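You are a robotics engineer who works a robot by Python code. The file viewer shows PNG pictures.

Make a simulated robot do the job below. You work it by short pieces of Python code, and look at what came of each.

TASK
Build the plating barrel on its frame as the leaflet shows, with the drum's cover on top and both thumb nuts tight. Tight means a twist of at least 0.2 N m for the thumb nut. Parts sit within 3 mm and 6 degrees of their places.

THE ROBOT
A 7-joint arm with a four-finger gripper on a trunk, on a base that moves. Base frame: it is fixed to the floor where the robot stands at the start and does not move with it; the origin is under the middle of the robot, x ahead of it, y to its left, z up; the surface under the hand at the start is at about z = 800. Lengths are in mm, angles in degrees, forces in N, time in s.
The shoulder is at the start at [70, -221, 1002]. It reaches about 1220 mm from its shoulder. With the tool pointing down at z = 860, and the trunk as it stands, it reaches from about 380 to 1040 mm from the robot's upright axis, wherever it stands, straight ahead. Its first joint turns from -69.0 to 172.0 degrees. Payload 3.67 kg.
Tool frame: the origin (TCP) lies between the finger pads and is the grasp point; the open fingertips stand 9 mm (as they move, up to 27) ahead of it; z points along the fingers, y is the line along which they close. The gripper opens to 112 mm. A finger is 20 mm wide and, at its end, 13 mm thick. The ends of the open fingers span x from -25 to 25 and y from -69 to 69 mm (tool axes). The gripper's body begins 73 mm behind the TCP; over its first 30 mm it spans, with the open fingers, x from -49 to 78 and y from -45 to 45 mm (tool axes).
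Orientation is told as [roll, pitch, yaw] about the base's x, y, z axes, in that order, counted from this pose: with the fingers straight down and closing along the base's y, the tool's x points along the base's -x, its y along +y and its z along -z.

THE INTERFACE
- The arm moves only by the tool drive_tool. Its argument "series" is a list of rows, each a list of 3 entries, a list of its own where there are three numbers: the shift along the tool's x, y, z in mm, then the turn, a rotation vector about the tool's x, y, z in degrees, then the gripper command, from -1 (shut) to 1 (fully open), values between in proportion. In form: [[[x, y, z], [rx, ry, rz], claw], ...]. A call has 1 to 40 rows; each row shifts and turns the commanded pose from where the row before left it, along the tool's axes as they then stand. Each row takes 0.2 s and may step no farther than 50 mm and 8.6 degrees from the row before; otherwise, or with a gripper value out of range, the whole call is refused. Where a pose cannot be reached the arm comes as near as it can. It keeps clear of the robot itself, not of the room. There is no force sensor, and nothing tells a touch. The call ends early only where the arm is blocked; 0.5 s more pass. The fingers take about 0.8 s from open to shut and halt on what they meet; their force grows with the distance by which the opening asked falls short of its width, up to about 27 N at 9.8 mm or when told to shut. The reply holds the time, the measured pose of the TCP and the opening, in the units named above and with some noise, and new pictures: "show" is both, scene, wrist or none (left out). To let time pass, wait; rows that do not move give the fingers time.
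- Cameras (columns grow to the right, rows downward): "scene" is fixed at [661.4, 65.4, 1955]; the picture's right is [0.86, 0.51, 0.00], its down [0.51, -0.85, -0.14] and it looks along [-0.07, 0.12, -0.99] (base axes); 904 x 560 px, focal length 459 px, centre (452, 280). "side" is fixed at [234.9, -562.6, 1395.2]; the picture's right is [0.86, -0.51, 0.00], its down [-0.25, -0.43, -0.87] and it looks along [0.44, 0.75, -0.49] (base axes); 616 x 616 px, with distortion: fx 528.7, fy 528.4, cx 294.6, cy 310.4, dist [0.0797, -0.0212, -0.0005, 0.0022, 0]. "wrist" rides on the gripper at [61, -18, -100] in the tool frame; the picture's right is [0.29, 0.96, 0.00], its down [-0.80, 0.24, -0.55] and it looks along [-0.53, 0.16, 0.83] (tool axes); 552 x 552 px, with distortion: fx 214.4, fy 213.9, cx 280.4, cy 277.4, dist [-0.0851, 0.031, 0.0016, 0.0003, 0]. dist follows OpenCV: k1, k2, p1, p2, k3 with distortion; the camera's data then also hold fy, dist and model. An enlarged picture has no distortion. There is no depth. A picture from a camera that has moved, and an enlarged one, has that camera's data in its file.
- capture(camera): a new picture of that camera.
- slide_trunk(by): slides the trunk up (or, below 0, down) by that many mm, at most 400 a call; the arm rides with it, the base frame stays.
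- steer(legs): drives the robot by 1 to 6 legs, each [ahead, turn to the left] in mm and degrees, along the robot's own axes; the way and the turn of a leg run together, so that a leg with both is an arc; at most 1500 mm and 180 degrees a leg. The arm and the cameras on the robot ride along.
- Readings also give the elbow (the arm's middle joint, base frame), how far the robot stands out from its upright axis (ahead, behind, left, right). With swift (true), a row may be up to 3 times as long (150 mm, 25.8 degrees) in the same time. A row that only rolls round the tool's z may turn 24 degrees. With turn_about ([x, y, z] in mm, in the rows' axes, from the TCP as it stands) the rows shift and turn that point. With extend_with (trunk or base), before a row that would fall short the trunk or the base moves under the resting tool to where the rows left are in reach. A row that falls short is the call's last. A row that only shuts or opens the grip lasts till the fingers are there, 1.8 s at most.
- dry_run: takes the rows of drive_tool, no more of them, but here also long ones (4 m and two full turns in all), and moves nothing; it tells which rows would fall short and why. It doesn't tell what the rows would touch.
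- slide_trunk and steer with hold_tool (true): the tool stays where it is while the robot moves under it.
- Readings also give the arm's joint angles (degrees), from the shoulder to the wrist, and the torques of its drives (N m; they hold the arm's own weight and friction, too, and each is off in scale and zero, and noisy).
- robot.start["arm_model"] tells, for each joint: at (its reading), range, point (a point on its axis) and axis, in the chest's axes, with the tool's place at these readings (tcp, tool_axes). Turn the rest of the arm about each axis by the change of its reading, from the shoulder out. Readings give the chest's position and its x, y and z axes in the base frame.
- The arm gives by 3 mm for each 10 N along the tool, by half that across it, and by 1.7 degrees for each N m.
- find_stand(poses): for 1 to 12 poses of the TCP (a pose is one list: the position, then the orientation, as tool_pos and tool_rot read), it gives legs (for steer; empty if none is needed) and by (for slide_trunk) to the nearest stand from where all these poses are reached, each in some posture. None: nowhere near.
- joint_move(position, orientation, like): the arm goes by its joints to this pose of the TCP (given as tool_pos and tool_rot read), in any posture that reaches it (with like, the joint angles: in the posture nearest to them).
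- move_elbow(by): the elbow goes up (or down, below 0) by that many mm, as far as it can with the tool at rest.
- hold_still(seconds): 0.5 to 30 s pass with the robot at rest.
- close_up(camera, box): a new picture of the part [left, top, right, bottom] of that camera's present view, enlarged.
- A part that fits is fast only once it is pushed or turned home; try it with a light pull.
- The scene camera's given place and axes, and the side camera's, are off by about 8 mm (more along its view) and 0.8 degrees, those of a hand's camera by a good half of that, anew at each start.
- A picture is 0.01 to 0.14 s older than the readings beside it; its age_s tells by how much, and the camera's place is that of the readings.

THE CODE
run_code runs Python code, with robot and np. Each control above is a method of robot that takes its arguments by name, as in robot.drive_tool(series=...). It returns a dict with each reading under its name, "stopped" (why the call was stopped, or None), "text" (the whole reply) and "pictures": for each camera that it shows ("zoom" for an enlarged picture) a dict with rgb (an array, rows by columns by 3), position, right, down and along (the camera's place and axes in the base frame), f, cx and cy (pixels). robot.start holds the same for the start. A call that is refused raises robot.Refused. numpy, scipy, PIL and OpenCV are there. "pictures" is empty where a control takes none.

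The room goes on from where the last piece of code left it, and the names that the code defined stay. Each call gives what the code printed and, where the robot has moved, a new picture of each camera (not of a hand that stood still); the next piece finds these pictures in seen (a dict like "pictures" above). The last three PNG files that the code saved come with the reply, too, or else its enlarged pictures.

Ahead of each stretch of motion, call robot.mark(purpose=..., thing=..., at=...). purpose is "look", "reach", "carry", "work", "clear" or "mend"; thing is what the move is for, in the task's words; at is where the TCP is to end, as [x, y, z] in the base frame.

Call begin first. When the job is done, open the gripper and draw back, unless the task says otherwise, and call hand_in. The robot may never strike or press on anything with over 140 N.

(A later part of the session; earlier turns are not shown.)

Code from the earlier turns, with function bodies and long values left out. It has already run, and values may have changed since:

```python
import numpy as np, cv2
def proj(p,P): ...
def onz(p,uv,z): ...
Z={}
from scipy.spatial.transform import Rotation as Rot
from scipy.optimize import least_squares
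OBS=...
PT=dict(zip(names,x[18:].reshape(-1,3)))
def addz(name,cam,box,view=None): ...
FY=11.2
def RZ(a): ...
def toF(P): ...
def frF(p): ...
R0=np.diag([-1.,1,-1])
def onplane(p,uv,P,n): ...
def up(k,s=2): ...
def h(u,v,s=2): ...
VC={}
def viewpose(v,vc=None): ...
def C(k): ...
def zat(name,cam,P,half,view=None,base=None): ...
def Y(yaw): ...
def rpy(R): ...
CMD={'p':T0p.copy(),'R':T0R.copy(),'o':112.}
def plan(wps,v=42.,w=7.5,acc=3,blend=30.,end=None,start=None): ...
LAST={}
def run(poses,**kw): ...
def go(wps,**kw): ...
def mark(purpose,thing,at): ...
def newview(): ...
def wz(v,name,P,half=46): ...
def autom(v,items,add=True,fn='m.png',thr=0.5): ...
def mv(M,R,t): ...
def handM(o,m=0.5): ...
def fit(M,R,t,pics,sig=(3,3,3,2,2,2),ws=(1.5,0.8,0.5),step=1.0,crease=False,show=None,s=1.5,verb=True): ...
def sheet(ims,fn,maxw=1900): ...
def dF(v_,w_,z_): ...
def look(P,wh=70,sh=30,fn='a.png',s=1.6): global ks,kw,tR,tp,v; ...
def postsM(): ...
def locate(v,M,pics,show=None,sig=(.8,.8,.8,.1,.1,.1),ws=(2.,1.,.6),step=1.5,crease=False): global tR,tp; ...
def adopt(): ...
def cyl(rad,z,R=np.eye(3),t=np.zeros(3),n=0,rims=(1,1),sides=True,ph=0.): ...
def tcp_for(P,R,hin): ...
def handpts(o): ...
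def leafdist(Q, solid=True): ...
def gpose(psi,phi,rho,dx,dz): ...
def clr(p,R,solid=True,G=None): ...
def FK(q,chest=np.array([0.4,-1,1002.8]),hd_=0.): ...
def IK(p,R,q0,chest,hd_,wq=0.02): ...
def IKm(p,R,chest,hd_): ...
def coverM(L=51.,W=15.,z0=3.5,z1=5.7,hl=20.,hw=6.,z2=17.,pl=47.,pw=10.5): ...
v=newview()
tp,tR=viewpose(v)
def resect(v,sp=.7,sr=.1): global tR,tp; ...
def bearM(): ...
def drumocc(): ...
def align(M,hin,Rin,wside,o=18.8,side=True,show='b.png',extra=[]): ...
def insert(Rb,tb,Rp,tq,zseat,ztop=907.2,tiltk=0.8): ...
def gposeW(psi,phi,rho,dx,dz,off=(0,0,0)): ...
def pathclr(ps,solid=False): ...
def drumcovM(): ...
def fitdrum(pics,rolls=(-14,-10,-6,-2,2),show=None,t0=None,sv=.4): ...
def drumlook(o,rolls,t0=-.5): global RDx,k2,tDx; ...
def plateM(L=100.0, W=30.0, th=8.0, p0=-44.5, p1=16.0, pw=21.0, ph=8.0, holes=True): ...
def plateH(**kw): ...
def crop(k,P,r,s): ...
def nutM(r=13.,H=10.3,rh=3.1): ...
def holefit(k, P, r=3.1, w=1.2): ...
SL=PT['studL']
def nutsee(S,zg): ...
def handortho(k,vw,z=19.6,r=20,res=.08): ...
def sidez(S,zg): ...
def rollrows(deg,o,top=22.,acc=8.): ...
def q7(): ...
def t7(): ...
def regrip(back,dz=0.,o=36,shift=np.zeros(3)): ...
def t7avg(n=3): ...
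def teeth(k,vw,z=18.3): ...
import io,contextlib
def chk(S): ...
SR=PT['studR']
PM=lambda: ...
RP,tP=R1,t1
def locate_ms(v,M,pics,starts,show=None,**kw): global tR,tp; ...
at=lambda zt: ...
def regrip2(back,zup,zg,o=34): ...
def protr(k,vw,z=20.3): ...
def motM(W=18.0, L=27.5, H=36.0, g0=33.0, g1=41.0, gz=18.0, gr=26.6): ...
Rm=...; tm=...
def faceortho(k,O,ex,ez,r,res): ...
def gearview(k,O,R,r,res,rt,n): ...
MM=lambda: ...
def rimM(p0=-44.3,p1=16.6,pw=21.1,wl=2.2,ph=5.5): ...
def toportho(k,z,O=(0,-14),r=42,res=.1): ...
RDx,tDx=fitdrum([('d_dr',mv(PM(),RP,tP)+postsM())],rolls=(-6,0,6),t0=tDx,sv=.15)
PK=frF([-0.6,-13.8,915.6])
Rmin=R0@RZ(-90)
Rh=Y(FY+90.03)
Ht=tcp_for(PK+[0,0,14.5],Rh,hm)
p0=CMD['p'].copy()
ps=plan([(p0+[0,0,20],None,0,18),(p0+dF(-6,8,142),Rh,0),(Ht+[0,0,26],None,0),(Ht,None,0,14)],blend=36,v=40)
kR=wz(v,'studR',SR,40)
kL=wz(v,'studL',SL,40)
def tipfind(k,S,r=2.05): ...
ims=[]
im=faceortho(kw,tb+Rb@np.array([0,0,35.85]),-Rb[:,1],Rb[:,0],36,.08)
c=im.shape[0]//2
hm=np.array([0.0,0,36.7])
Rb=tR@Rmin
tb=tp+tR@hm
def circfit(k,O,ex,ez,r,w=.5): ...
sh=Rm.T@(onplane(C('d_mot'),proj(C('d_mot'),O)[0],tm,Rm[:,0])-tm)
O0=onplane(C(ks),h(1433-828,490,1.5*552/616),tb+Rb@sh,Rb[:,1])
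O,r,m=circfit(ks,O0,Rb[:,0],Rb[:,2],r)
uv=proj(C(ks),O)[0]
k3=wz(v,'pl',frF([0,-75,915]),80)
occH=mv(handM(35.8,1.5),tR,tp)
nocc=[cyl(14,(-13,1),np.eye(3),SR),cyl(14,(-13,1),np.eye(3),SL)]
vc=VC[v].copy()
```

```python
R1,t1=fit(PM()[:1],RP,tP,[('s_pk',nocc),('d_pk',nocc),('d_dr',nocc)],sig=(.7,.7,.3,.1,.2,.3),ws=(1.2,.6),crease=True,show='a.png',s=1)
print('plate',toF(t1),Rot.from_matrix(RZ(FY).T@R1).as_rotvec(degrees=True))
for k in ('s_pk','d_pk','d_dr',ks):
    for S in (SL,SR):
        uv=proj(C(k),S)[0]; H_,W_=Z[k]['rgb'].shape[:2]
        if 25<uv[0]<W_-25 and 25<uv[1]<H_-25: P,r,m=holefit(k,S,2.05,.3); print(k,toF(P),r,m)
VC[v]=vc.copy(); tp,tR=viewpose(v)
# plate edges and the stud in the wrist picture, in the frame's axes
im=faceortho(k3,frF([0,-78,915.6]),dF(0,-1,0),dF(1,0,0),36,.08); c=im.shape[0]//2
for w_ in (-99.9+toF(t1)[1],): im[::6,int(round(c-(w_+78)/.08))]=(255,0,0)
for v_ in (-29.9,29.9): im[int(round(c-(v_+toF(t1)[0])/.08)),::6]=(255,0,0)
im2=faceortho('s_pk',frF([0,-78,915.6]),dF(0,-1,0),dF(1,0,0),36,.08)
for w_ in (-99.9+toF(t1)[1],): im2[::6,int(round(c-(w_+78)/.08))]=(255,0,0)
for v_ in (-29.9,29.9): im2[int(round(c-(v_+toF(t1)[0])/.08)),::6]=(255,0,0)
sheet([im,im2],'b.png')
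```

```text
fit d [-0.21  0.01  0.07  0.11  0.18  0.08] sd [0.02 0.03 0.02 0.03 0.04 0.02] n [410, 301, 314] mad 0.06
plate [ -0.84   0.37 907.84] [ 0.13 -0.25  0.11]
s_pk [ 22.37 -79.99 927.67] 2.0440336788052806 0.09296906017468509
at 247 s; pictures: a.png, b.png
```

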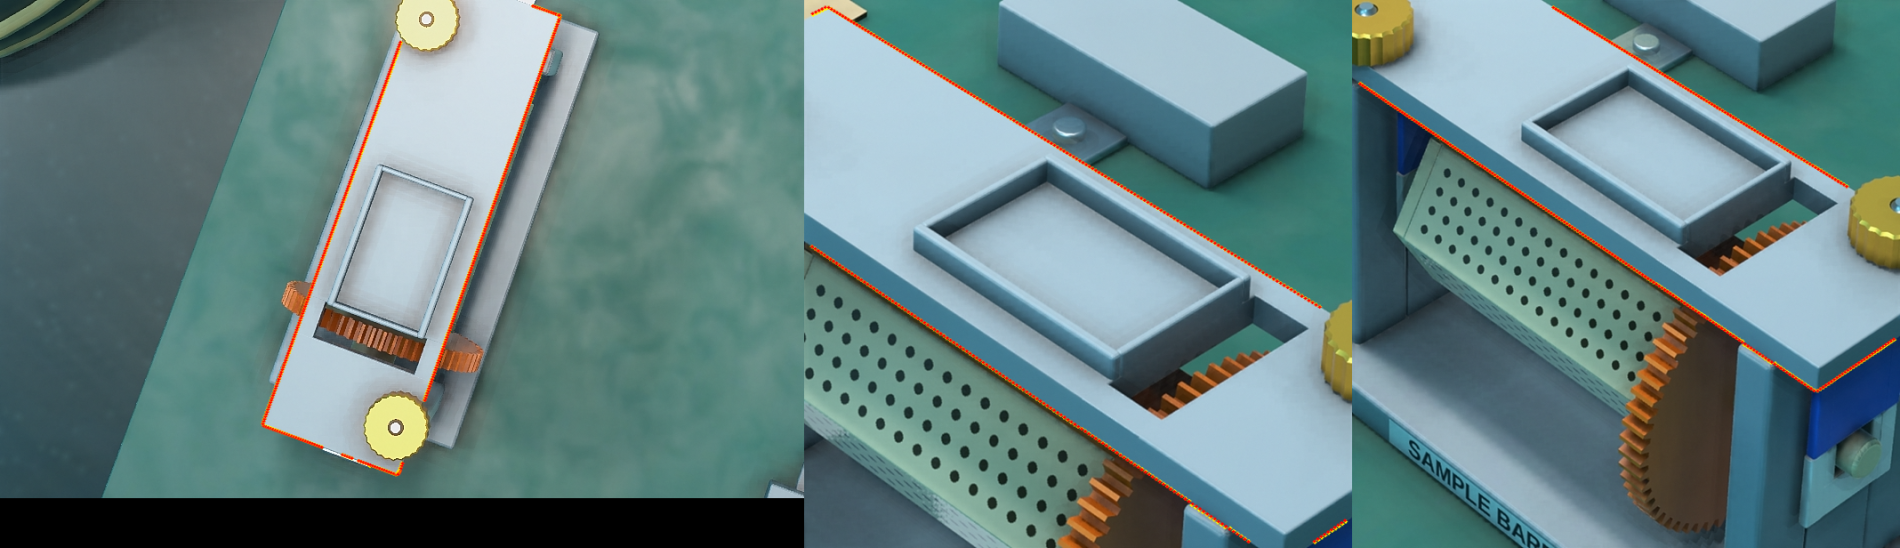

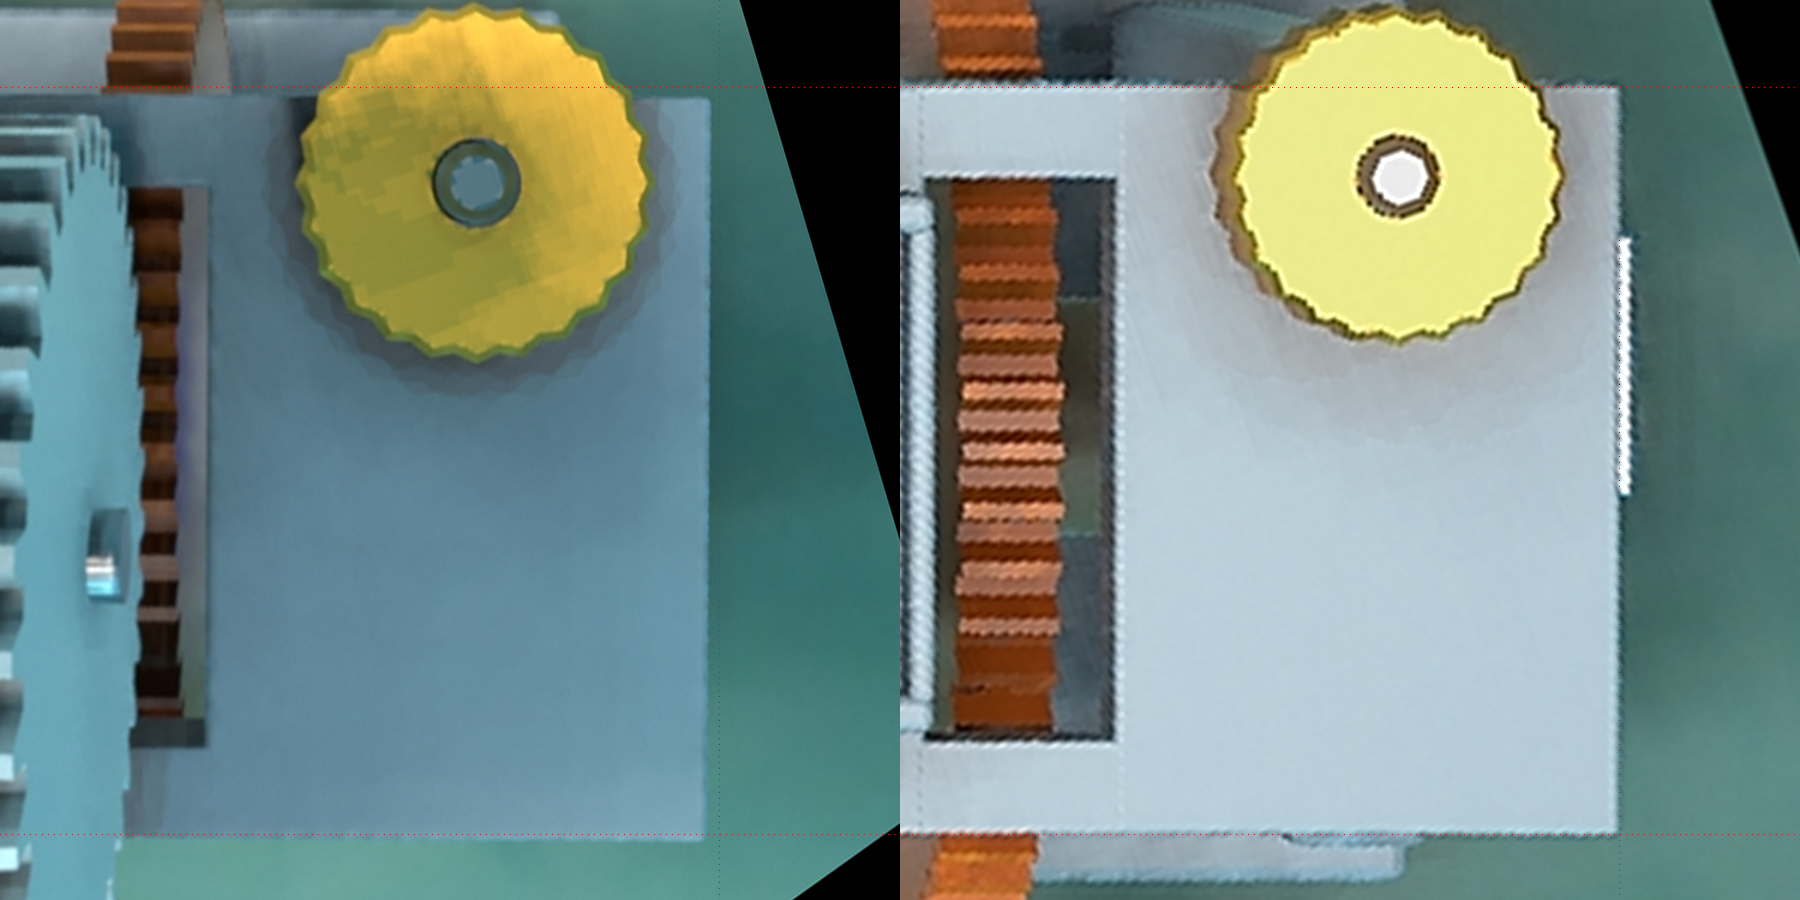

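```python
RP,tP=R1,t1
locate(v,mv(PM()[:1],RP,tP),[(k3,occH+nocc+mv(MM(),Rb,tb)),(kw,occH+nocc+mv(MM(),Rb,tb))],sig=(1,1,.4,.06,.06,.3),ws=(1.2,.8,.5)); print('by plate',toF(tp+tR@hm)-toF(PK)); vp=VC[v].copy()
for k,n in ((kR,'studR'),(kL,'studL')):
    P,r,m=holefit(k,PT[n],2.03,.35); print(n,toF(P)-toF(PT[n]),r,m); OBS[n][k]=tuple(proj(C(k),P)[0])
resect(v,sp=.8,sr=.15); Rb=tR@Rmin; tb=tp+tR@hm; print('by studs',toF(tb)-toF(PK))
print('side, at same height',toF(onz(C(ks),uv:=proj(C(ks),O)[0],(tb+Rb@sh)[2]))-toF(tb+Rb@sh))
VC[v]=(VC[v]+vp)/2; tp,tR=viewpose(v); Rb=tR@Rmin; tb=tp+tR@hm; print('mean',toF(tb)-toF(PK),rpy(tR),'side',toF(onz(C(ks),uv,(tb+Rb@sh)[2]))-toF(tb+Rb@sh))
```

```text
fit d [-0.44  0.69 -0.42  0.   -0.   -0.44] sd [0.08 0.08 0.13 0.06 0.06 0.05] n [94, 52] mad 0.03
tool [609.75 -49.11 966.78] [ -1.19 -12.89 966.78] [ -0.16  -0.16 101.1 ] true-cmd [-0.71  0.6  -0.32]
by plate [-0.48  1.02 14.48]
studR [-0.28  0.15  0.  ] 1.9913184393728722 0.01933929763228104
studL [-0.64 -0.43  0.  ] 1.9944790162920454 0.05975942509173382
resect [ 0.51 -0.51 -0.37 -0.03 -0.02  0.03] [610.23 -49.07 967.19] [ -0.18  -0.16 100.91] true-cmd [-0.23  0.64  0.09]
by studs [ 0.    0.98 14.89]
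side, at same height [-0.6   0.33  0.  ]
mean [-0.24  1.   14.69] [ -0.17  -0.16 101.  ] side [-0.22  0.49  0.  ]
at 247 s; pictures: none, as the robot has not moved
```

```python
adopt(); Rh=Y(FY+90.1)
go([(tcp_for(PK+[0,0,7.6],Rh,hm),Rh,None,4)],w=3)
def motsee(zg):
    global tp,tR,Rb,tb
    look(PK+[0,0,25],110,48,'a.png',1.5)
    kR=wz(v,'studR',SR,40); kL=wz(v,'studL',SL,40); k3=wz(v,'pl',frF([0,-75,915]),80)
    Rb=tR@Rmin; tb=tp+tR@hm; oc=mv(handM(35.8,1.5),tR,tp)+nocc+mv(MM(),Rb,tb)
    e=CMD['p']-tp
    with contextlib.redirect_stdout(io.StringIO()):
        locate_ms(v,mv(PM()[:1],RP,tP),[(k3,oc),(kw,oc)],[(0,0,0),e,e+[.8,0,0],e+[-.8,0,0],e+[0,.8,0],e+[0,-.8,0]],sig=(1,1,.6,.08,.08,.3),ws=(1.2,.8,.5))
    vp=VC[v].copy(); print('by plate',toF(tp+tR@hm)-toF(PK),rpy(tR))
    for k,n in ((kR,'studR'),(kL,'studL')):
        P,r,m=holefit(k,PT[n],2.03,.35); print(n,toF(P)-toF(PT[n]),r,m); OBS[n][k]=tuple(proj(C(k),P)[0])
    resect(v,sp=.8,sr=.15); print('by studs',toF(tp+tR@hm)-toF(PK))
    VC[v]=(VC[v]+vp)/2; tp,tR=viewpose(v); Rb=tR@Rmin; tb=tp+tR@hm
    O,r,m=circfit(ks,tb+Rb@sh,Rb[:,0],Rb[:,2],2.95); uv=proj(C(ks),O)[0]
    print('mean',toF(tb)-toF(PK),rpy(tR),'side',toF(onz(C(ks),uv,(tb+Rb@sh)[2]))-toF(tb+Rb@sh),r,m)
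motsee(0)
```

```text
t 248.1 stop None pos [609.5 -50.1 959.6] rot [-0.2, -0.1, 100.5] open 35.8 | err [-1.   -0.19 -0.3 ] [ 0.13 -0.18 -0.13]
   q [126.0, 69.2, 73.3, 128.7, -69.8, -95.6, -16.4] tau [22.05, -15.94, 18.99, -6.82, 0.2, 0.28, -0.54] elbow [523.4, -520.9, 1121.5] chest [0.7, -0.6, 1001.7]
v72 [609.67 -49.04 960.51] [ -1.26 -12.8  960.51] [ -0.15  -0.24 100.38]
by plate [-0.23  0.31  7.77] [ -0.15  -0.25 100.55]
studR [-0.26  0.12  0.  ] 1.9775150756205728 0.021398315289620773
studL [-0.54 -0.3   0.  ] 1.9862387478801538 0.05797056509541165
resect [ 0.88 -0.71 -0.13 -0.02 -0.02  0.03] [610.55 -49.75 960.37] [ -0.16  -0.22 100.41] true-cmd [0.05 0.16 0.47]
by studs [0.18 0.28 8.07]
mean [-0.02  0.3   7.92] [ -0.16  -0.23 100.48] side [-0.17  0.4   0.  ] 2.939604786463201 0.11865380751885612
at 248 s; pictures: scene, wrist, side, a.png
```

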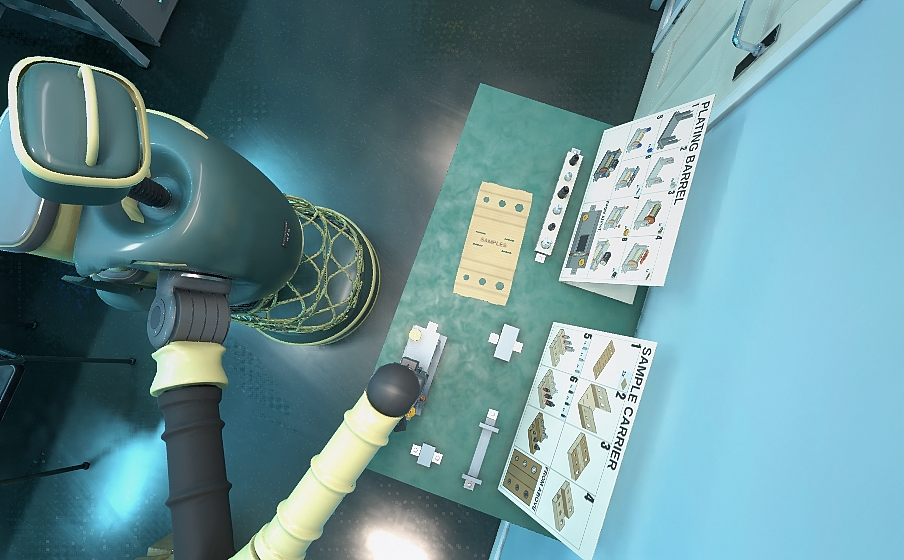

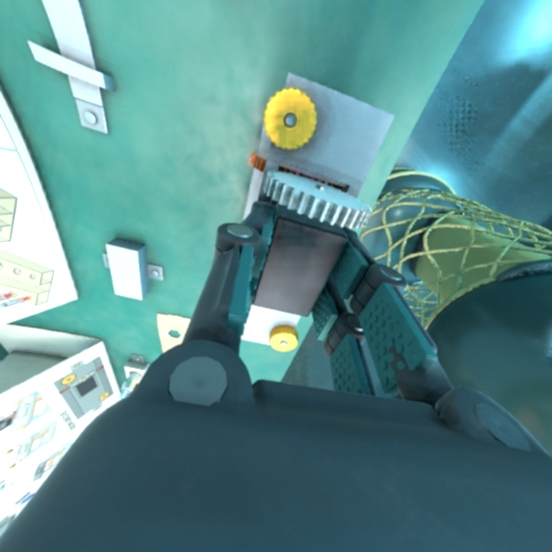

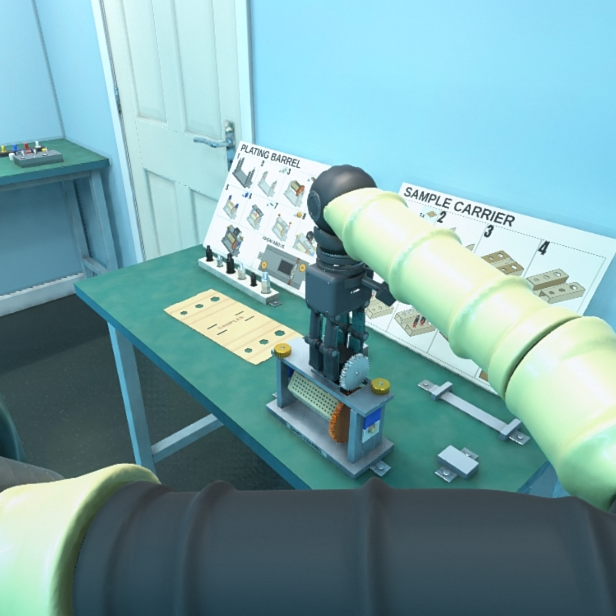

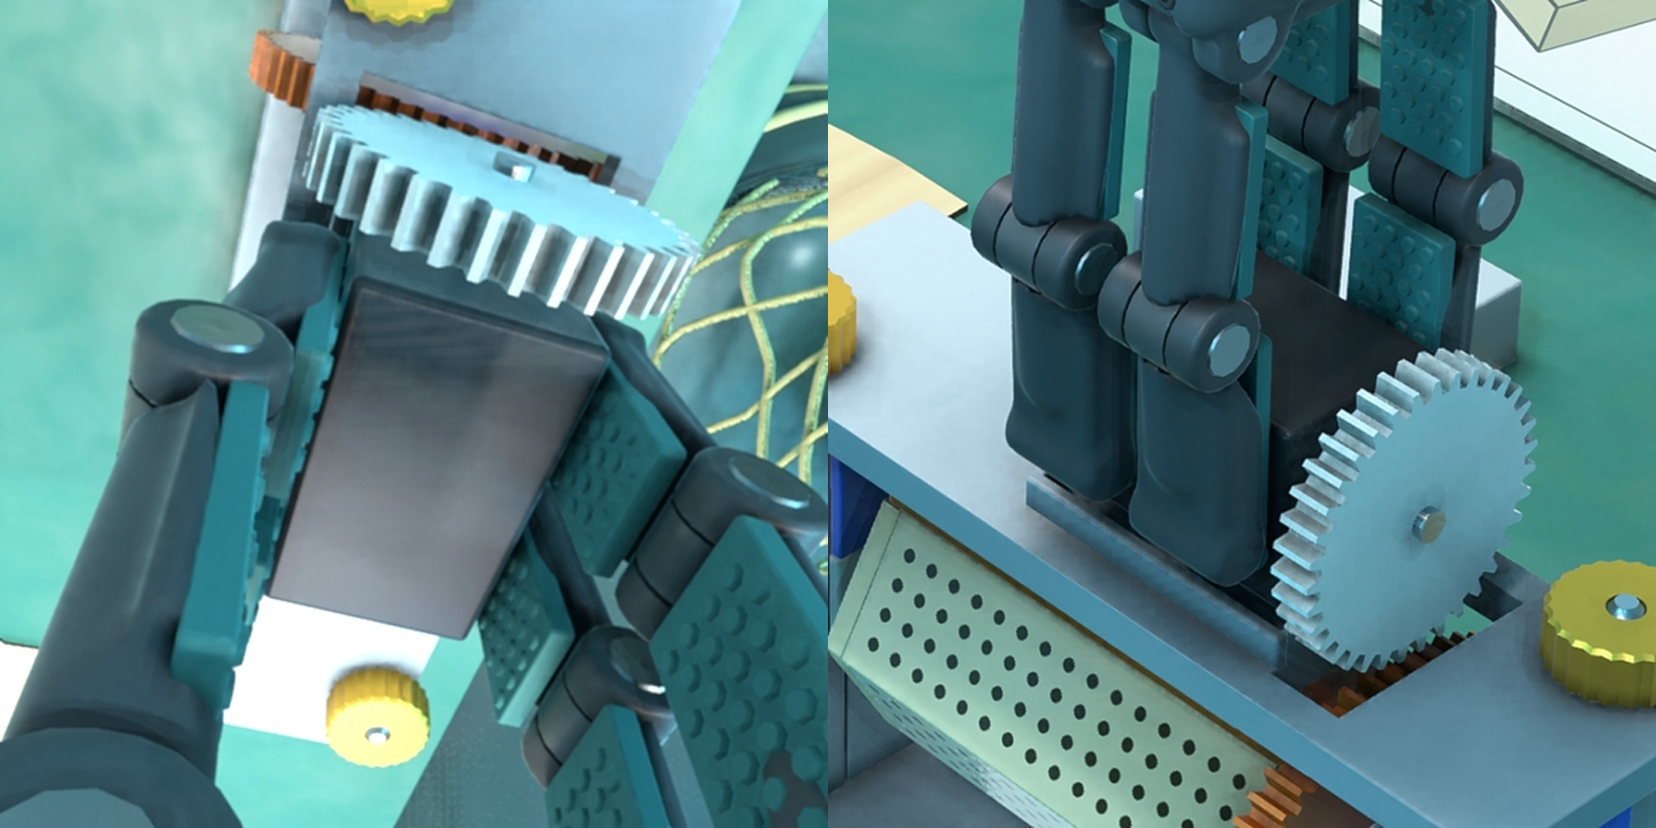

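```python
p0=CMD['p'].copy()+dF(0.05,-0.4,0); tau0=np.array(LAST['joint torques'])
go([(p0+[0,0,-4.9],None,None,2.5)])
dt=np.array(LAST['joint torques'])-tau0; print('dtau',dt)
if np.abs(dt[:4]).max()<1.7:
    go([(p0+[0,0,-8.2],None,None,1.8)]); print('dtau',np.array(LAST['joint torques'])-tau0)
motsee(0)
zat('d_dr','side',frF([0,-5,870]),50)
RDx,tDx=fitdrum([('d_dr',mv(PM(),RP,tP)+postsM())],rolls=(-6,0,6),t0=tDx,sv=.15)
```

```text
t 249.1 stop None pos [610.  -51.1 953.4] rot [-0.2, -0.1, 100.5] open 35.8 | err [-0.62 -0.81 -1.6 ] [ 0.13 -0.18 -0.13]
   q [125.8, 69.4, 73.0, 129.0, -70.3, -95.2, -16.4] tau [22.06, -15.24, 19.14, -6.28, 0.08, 0.43, -0.47] elbow [525.5, -519.6, 1118.9] chest [0.6, -0.7, 1001.7]
dtau [ 0.01  0.7   0.15  0.54 -0.12  0.15  0.07]
t 249.7 stop None pos [610.7 -51.5 950.8] rot [-0.1, -0.2, 100.5] open 35.8 | err [ 0.08 -1.21 -0.9 ] [ 0.21 -0.06 -0.13]
   q [125.7, 69.4, 72.8, 129.1, -70.4, -94.9, -16.4] tau [21.14, -15.68, 18.44, -6.05, 0.14, 0.69, -0.5] elbow [524.5, -520.9, 1117.1] chest [0.6, -0.7, 1001.7]
dtau [-0.91  0.26 -0.55  0.77 -0.06  0.41  0.04]
v73 [609.89 -50.51 950.91] [ -1.31 -14.28 950.91] [ -0.08  -0.31 100.32]
by plate [-0.37  0.04 -0.2 ] [ -0.07  -0.32 100.57]
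studR [-0.26  0.11  0.  ] 1.9767030249428712 0.028735658161956
studL [-0.65 -0.21  0.  ] 1.9988140662014064 0.049490252003826285
resect [0.68 0.39 1.23 0.04 0.01 0.07] [610.56 -50.12 952.14] [ -0.08  -0.36 100.4 ] true-cmd [-0.06  0.17  0.44]
by studs [ 0.08  0.01 -0.16]
mean [-0.15  0.02 -0.18] [ -0.07  -0.34 100.48] side [0.2  0.79 0.  ] 2.969327875568918 0.12192733619385643
-6 172 [ -0.86  -0.34 863.71] [-0.04 -0.31  0.02]
0 171 [ -0.86  -0.34 863.71] [-0.03 -0.31  0.02]
6 173 [ -0.86  -0.34 863.71] [-0.03 -0.3   0.02]
at 250 s; pictures: scene, wrist, side, a.png
```

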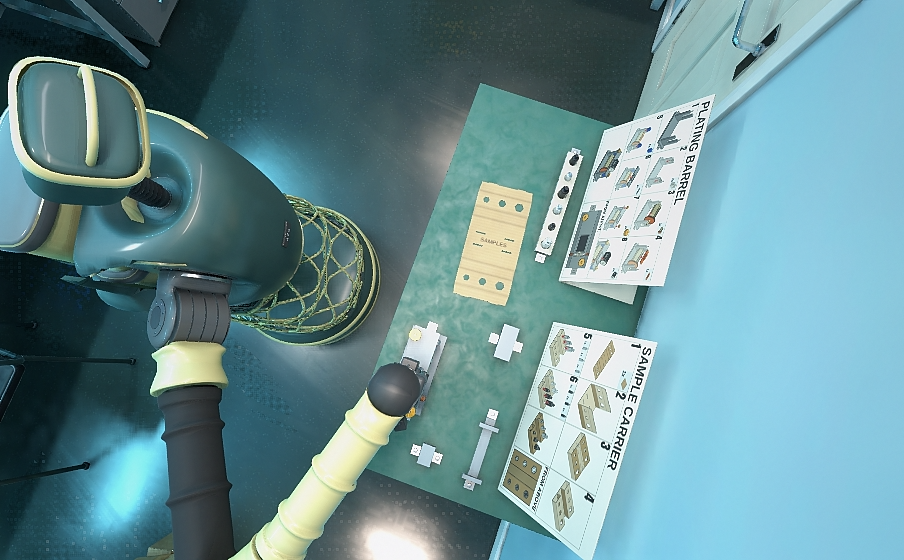

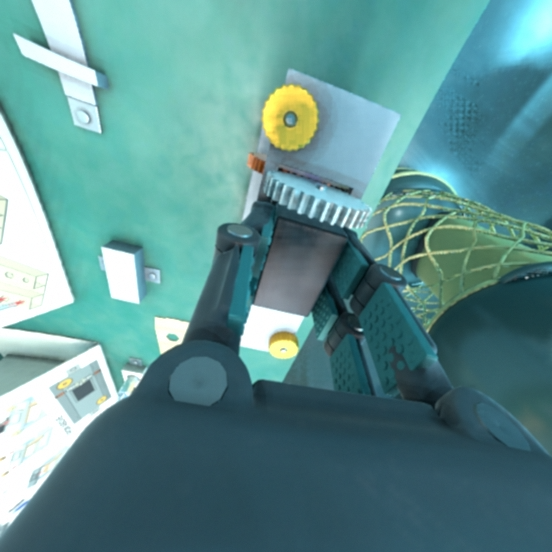

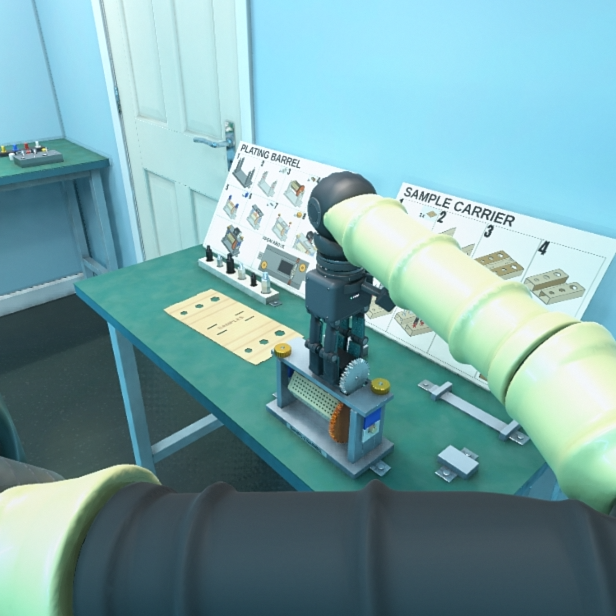

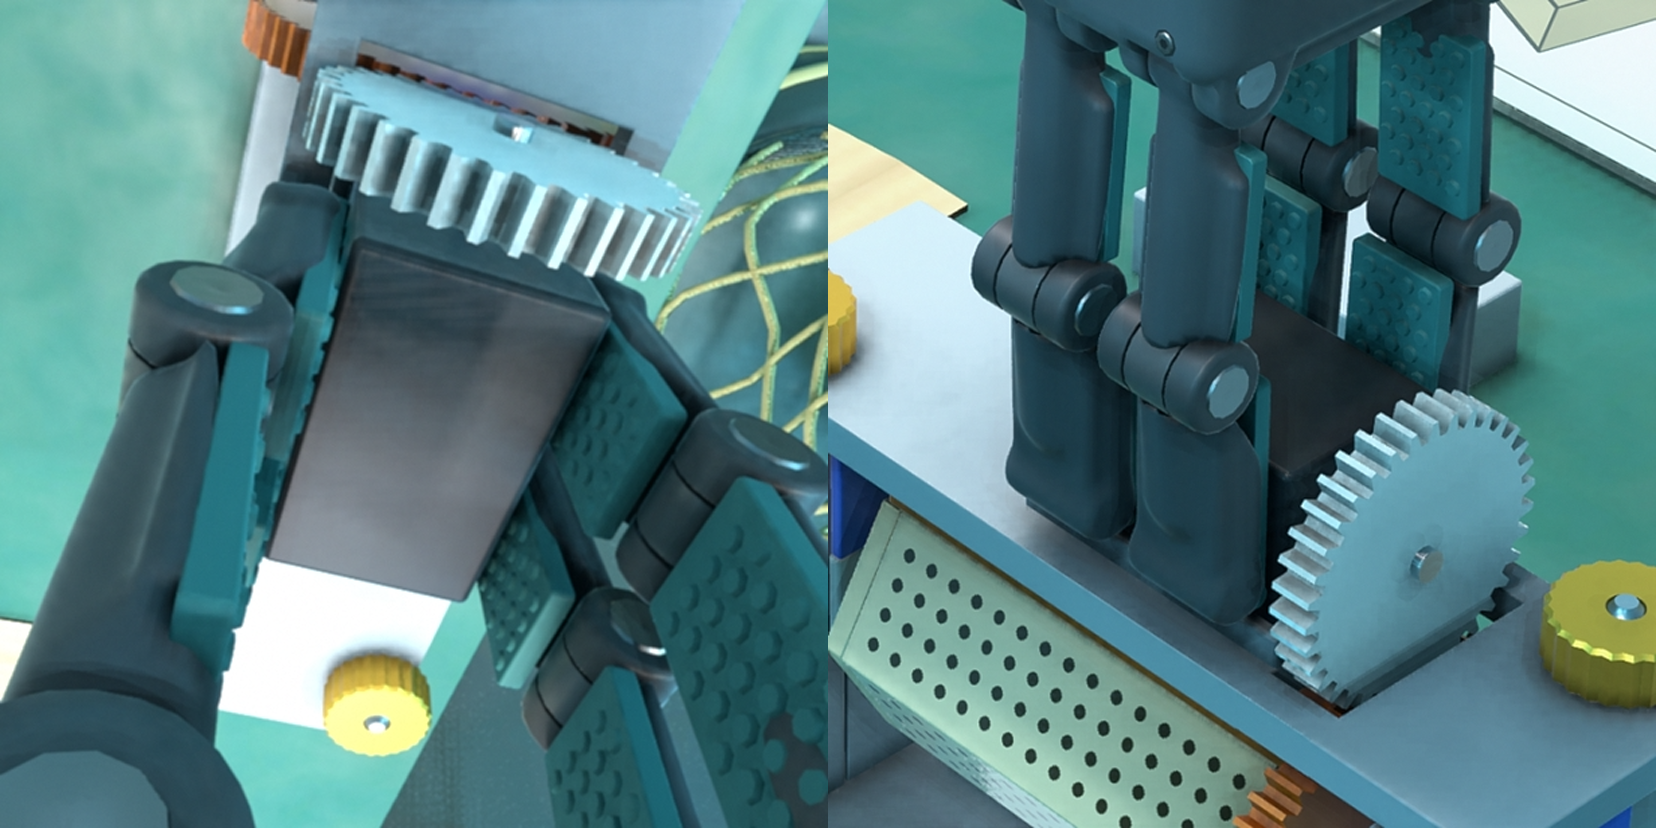

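```python
addz('leaf_z1','scene',[560,130,690,211]); addz('leaf_z2','scene',[545,205,685,292])
A=np.rot90(Z['leaf_z1']['rgb'],1); B=np.rot90(Z['leaf_z2']['rgb'],1)
sheet([cv2.resize(np.ascontiguousarray(A),None,fx=1.4,fy=1.4,interpolation=cv2.INTER_CUBIC),cv2.resize(np.ascontiguousarray(B),None,fx=1.4,fy=1.4,interpolation=cv2.INTER_CUBIC)],'a.png')
addz('leaf_z3','side',[215,195,320,300]); sheet([up('leaf_z3',2)],'b.png')
```

```text
at 250 s; pictures: a.png, b.png
```

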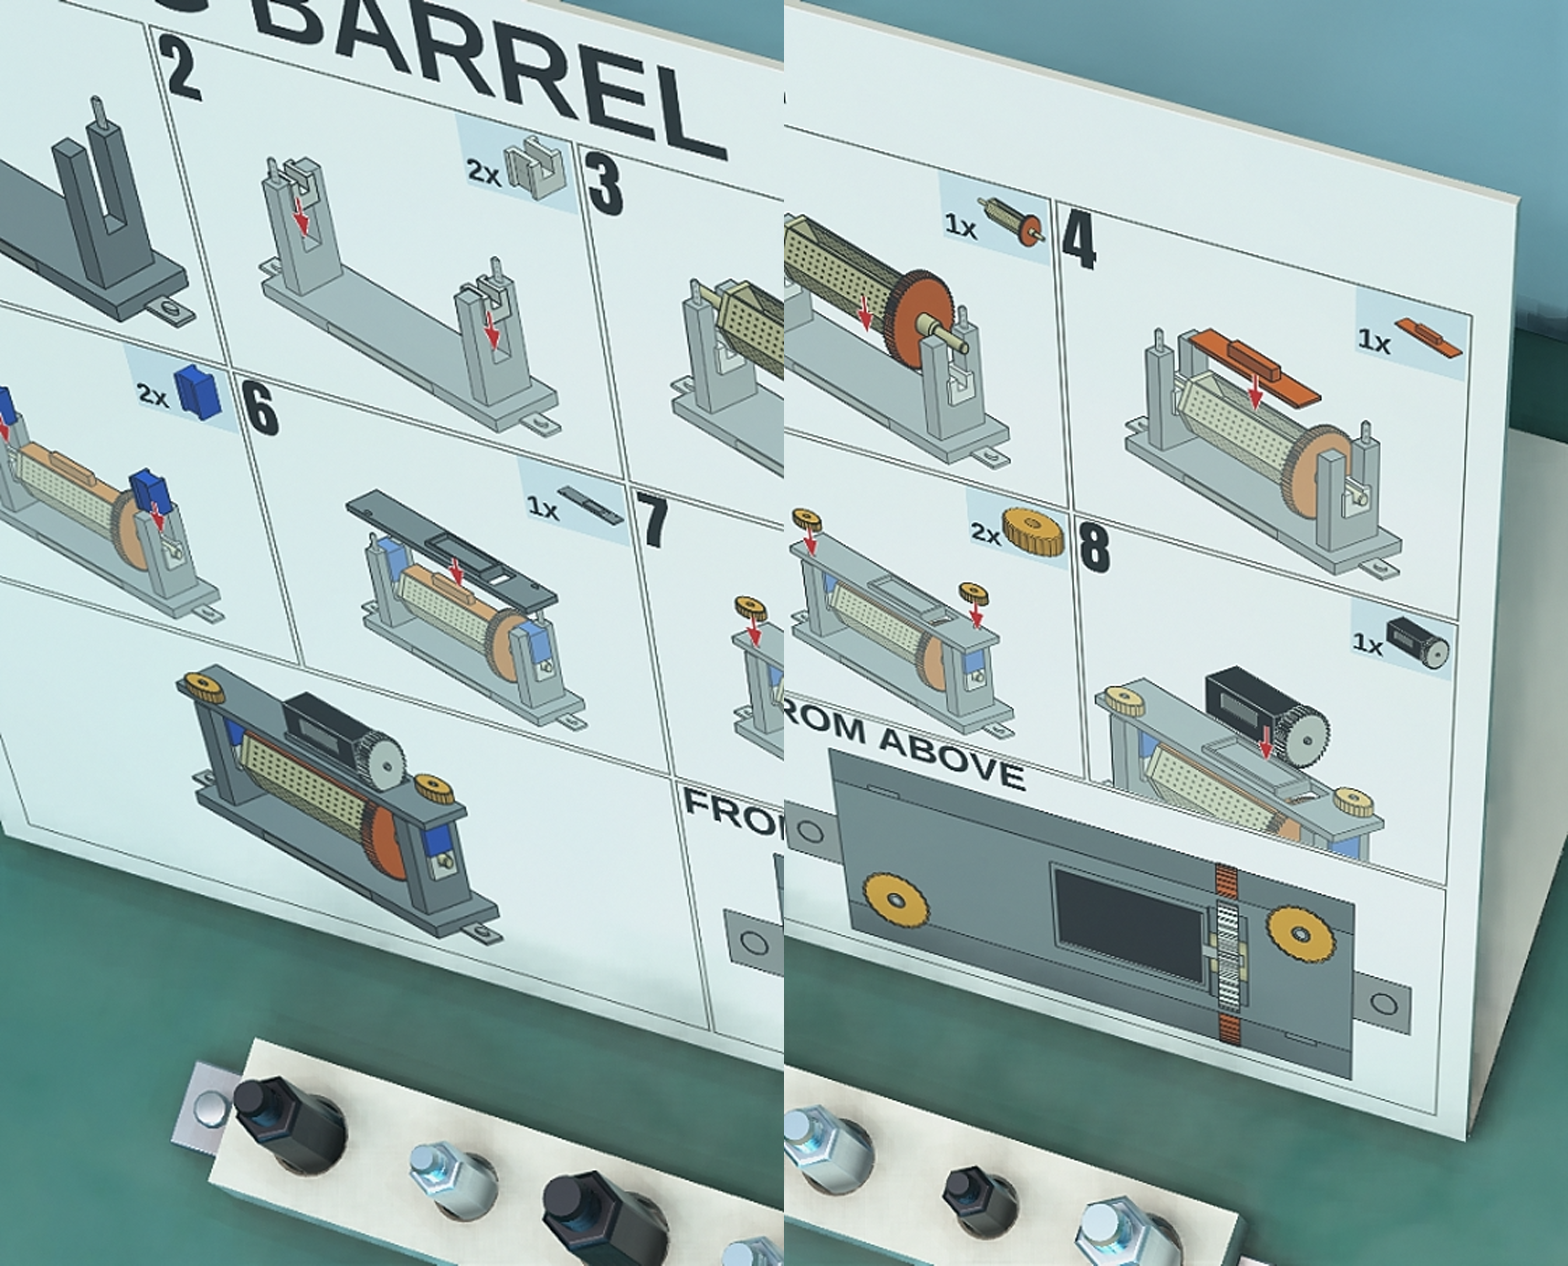

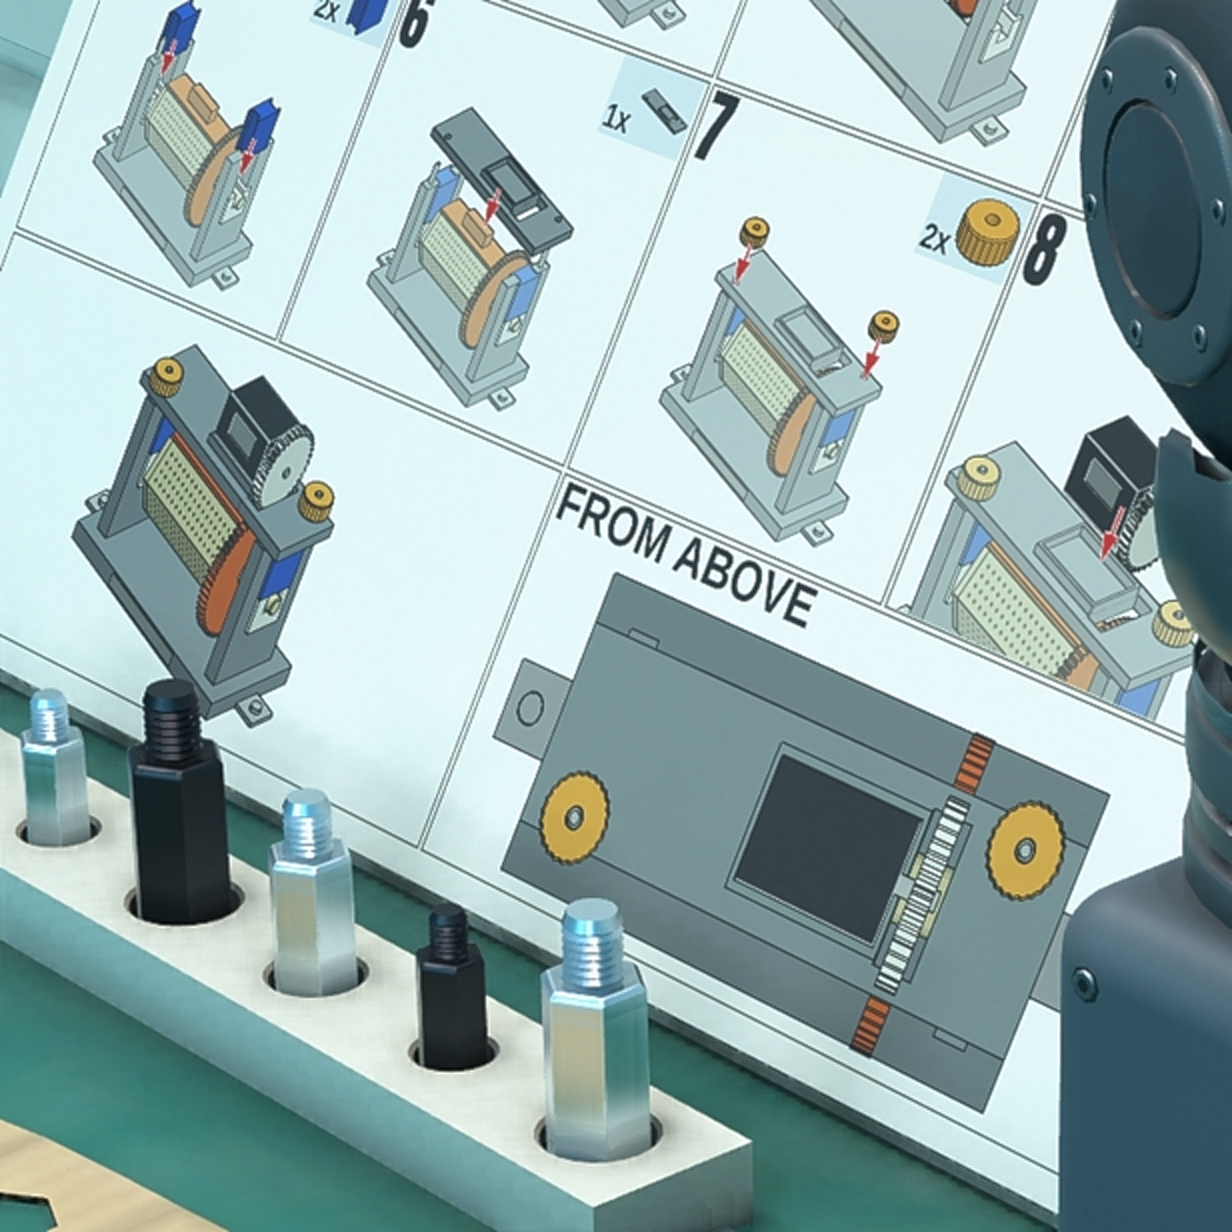

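```python
p0=CMD['p'].copy(); R=CMD['R'].copy(); tau0=np.array(LAST['joint torques']); z0=LAST['tool_pos'][2]
mark('work','motor',p0-[0,0,2.4])
run([(p0-[0,0,1.2],R,0),(p0-[0,0,2.4],R,0)]); print('dtau',np.array(LAST['joint torques'])-tau0,'dz',LAST['tool_pos'][2]-z0)
End=frF([40,-170,1040])
mark('clear','motor',End)
run([(p0,R,32),(p0,R,40),(p0,R,50),(p0,R,58)])
go([(p0+[0,0,80],None,66),(End,None,80)],blend=24)
zat('d_all','side',frF([0,0,880]),80); zat('s_all','scene',frF([0,0,915]),52); zat('d_dr','side',frF([0,-5,870]),50); zat('d_mo','side',PK+[0,0,18],42)
sheet([up('d_all',1.5),up('s_all',1.05)],'a.png')
```

```text
t 250.3 stop None pos [610.7 -51.5 950.8] rot [-0.2, -0.2, 100.5] open 35.8 | err [ 0.08 -1.21  1.5 ] [ 0.23 -0.16 -0.13]
   q [125.7, 69.5, 72.8, 129.1, -70.4, -94.9, -16.5] tau [18.38, -14.65, 15.46, -4.28, 0.46, -0.25, -0.57] elbow [524.5, -520.9, 1117.1] chest [0.3, -0.5, 1001.8]
dtau [-2.76  1.03 -2.98  1.77  0.32 -0.94 -0.07] dz 0.0
t 251.6 stop None pos [610.8 -51.2 951.5] rot [-0.1, 0.2, 100.4] open 58.1 | err [ 0.18 -0.91 -0.2 ] [-0.18 -0.13 -0.23]
   q [125.8, 69.3, 72.6, 129.1, -70.4, -95.2, -16.3] tau [21.53, -15.33, 18.47, -6.24, 0.15, 0.45, -0.55] elbow [524.9, -522.5, 1117.9] chest [0.4, -0.8, 1001.7]
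t 253.9 stop None pos [ 677.6 -196.7 1040.2] rot [-0.1, -0.2, 100.4] open 80.1 | err [-1.36 -0.65  0.2 ] [ 0.21 -0.06 -0.23]
   q [133.0, 80.2, 75.4, 117.6, -70.0, -110.8, -34.8] tau [16.92, -23.73, 18.52, -5.55, 0.07, 0.27, -0.53] elbow [459.8, -588.4, 1079.6] chest [1.2, 0.1, 1000.8]
at 254 s; pictures: scene, wrist, side, a.png
```

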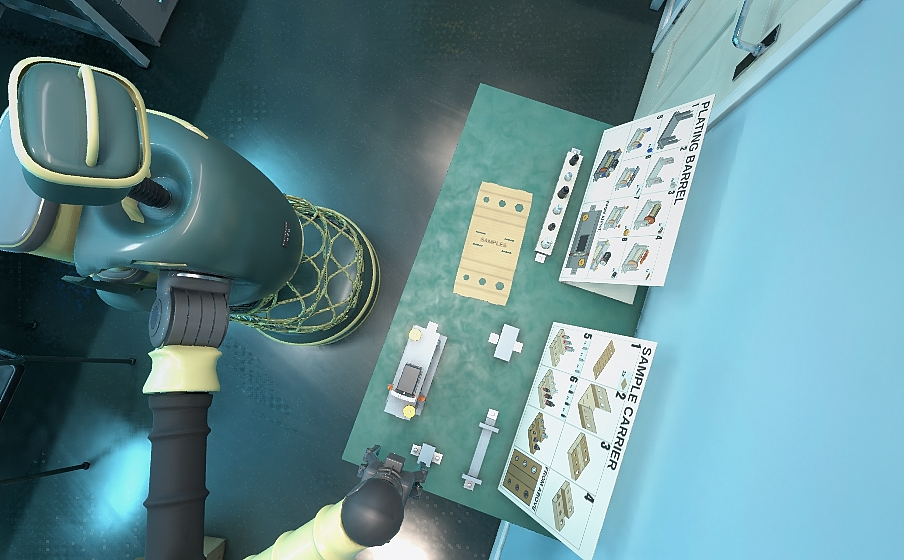

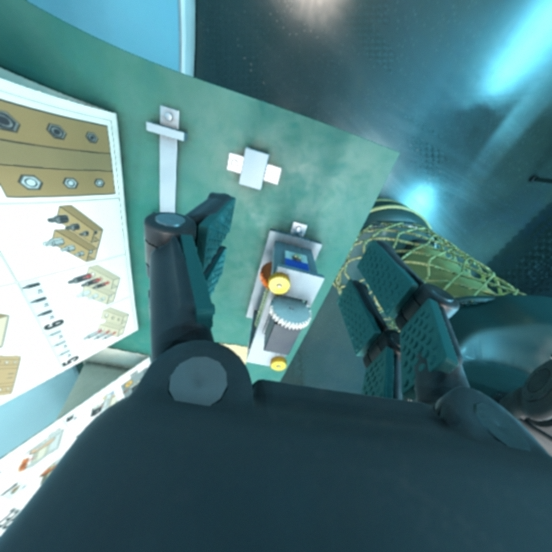

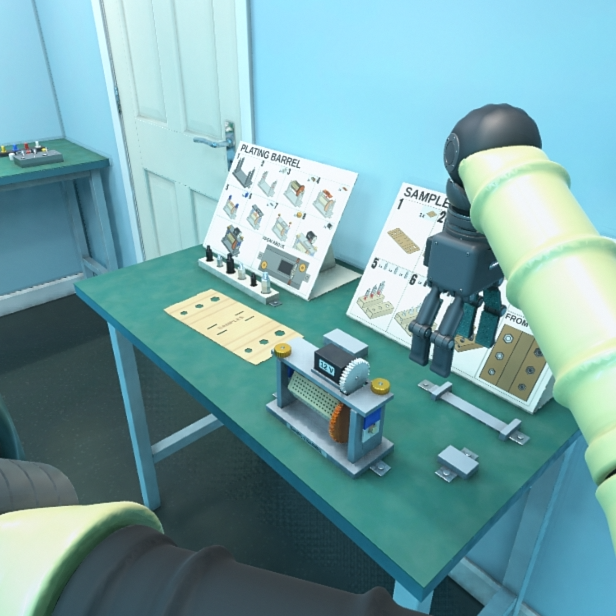

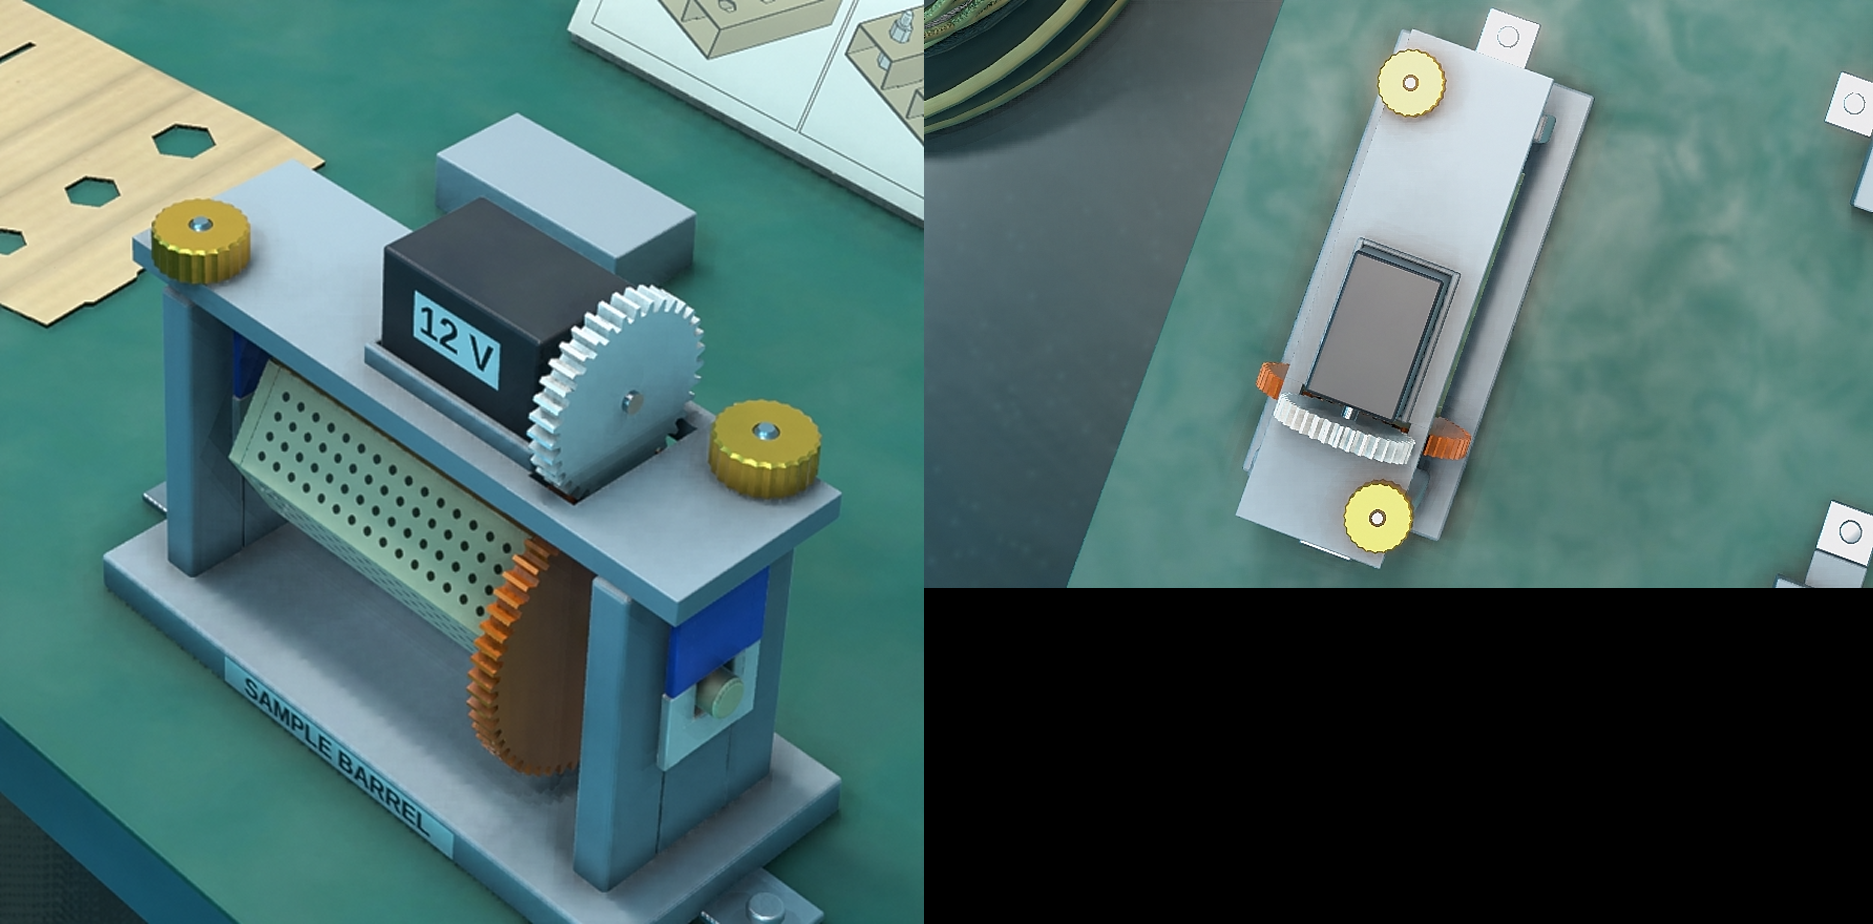

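```python
Pl=mv(PM(),RP,tP); Mo=mv(MM(),RZ(FY),PK)
Rz_,tz_=fit(MM()[:1],RZ(FY),PK,[('d_mo',Pl+Mo[1:]),('s_all',Pl+Mo[1:])],sig=(1,1,1,.7,.7,.7),ws=(1.,.6),crease=True)
print('motor',toF(tz_),Rot.from_matrix(RZ(FY).T@Rz_).as_rotvec(degrees=True))
RDx,tDx=fitdrum([('d_dr',Pl+postsM())],rolls=(-6,0,6),t0=tDx,sv=.15)
zat('d_nL','side',SL,40); zat('d_nR','side',SR,40)
v=newview(); kc=wz(v,'all',frF([0,-10,900]),70)
ims=[np.vstack([faceortho(k,np.r_[S[:2],926.4],dF(0,-1,0),dF(1,0,0),16,.1) for k in ks_]) for S,ks_ in ((SL,('s_topL','s_all')),(SR,('s_pk','s_all')))]
sheet(ims+[up(kc,1.16),crop('d_dr',frF([-25,0,895]),160,2)],'a.png')
sheet([cv2.resize(Z['S0']['rgb'],None,fx=1,fy=1),robot.capture(camera='scene')['pictures']['scene']['rgb']],'b.png')
```

```text
fit d [ 0.79  0.25 -0.16 -0.75 -1.91 -0.14] sd [0.04 0.04 0.05 0.11 0.1  0.08] n [116, 231] mad 0.09
motor [  0.19 -13.55 915.44] [-0.75 -1.91 -0.14]
-6 174 [ -0.85  -0.34 863.71] [-0.04 -0.31  0.02]
0 171 [ -0.86  -0.33 863.71] [-0.04 -0.3   0.  ]
6 170 [ -0.85  -0.33 863.71] [-0.04 -0.29  0.01]
at 254 s; pictures: a.png, b.png
```

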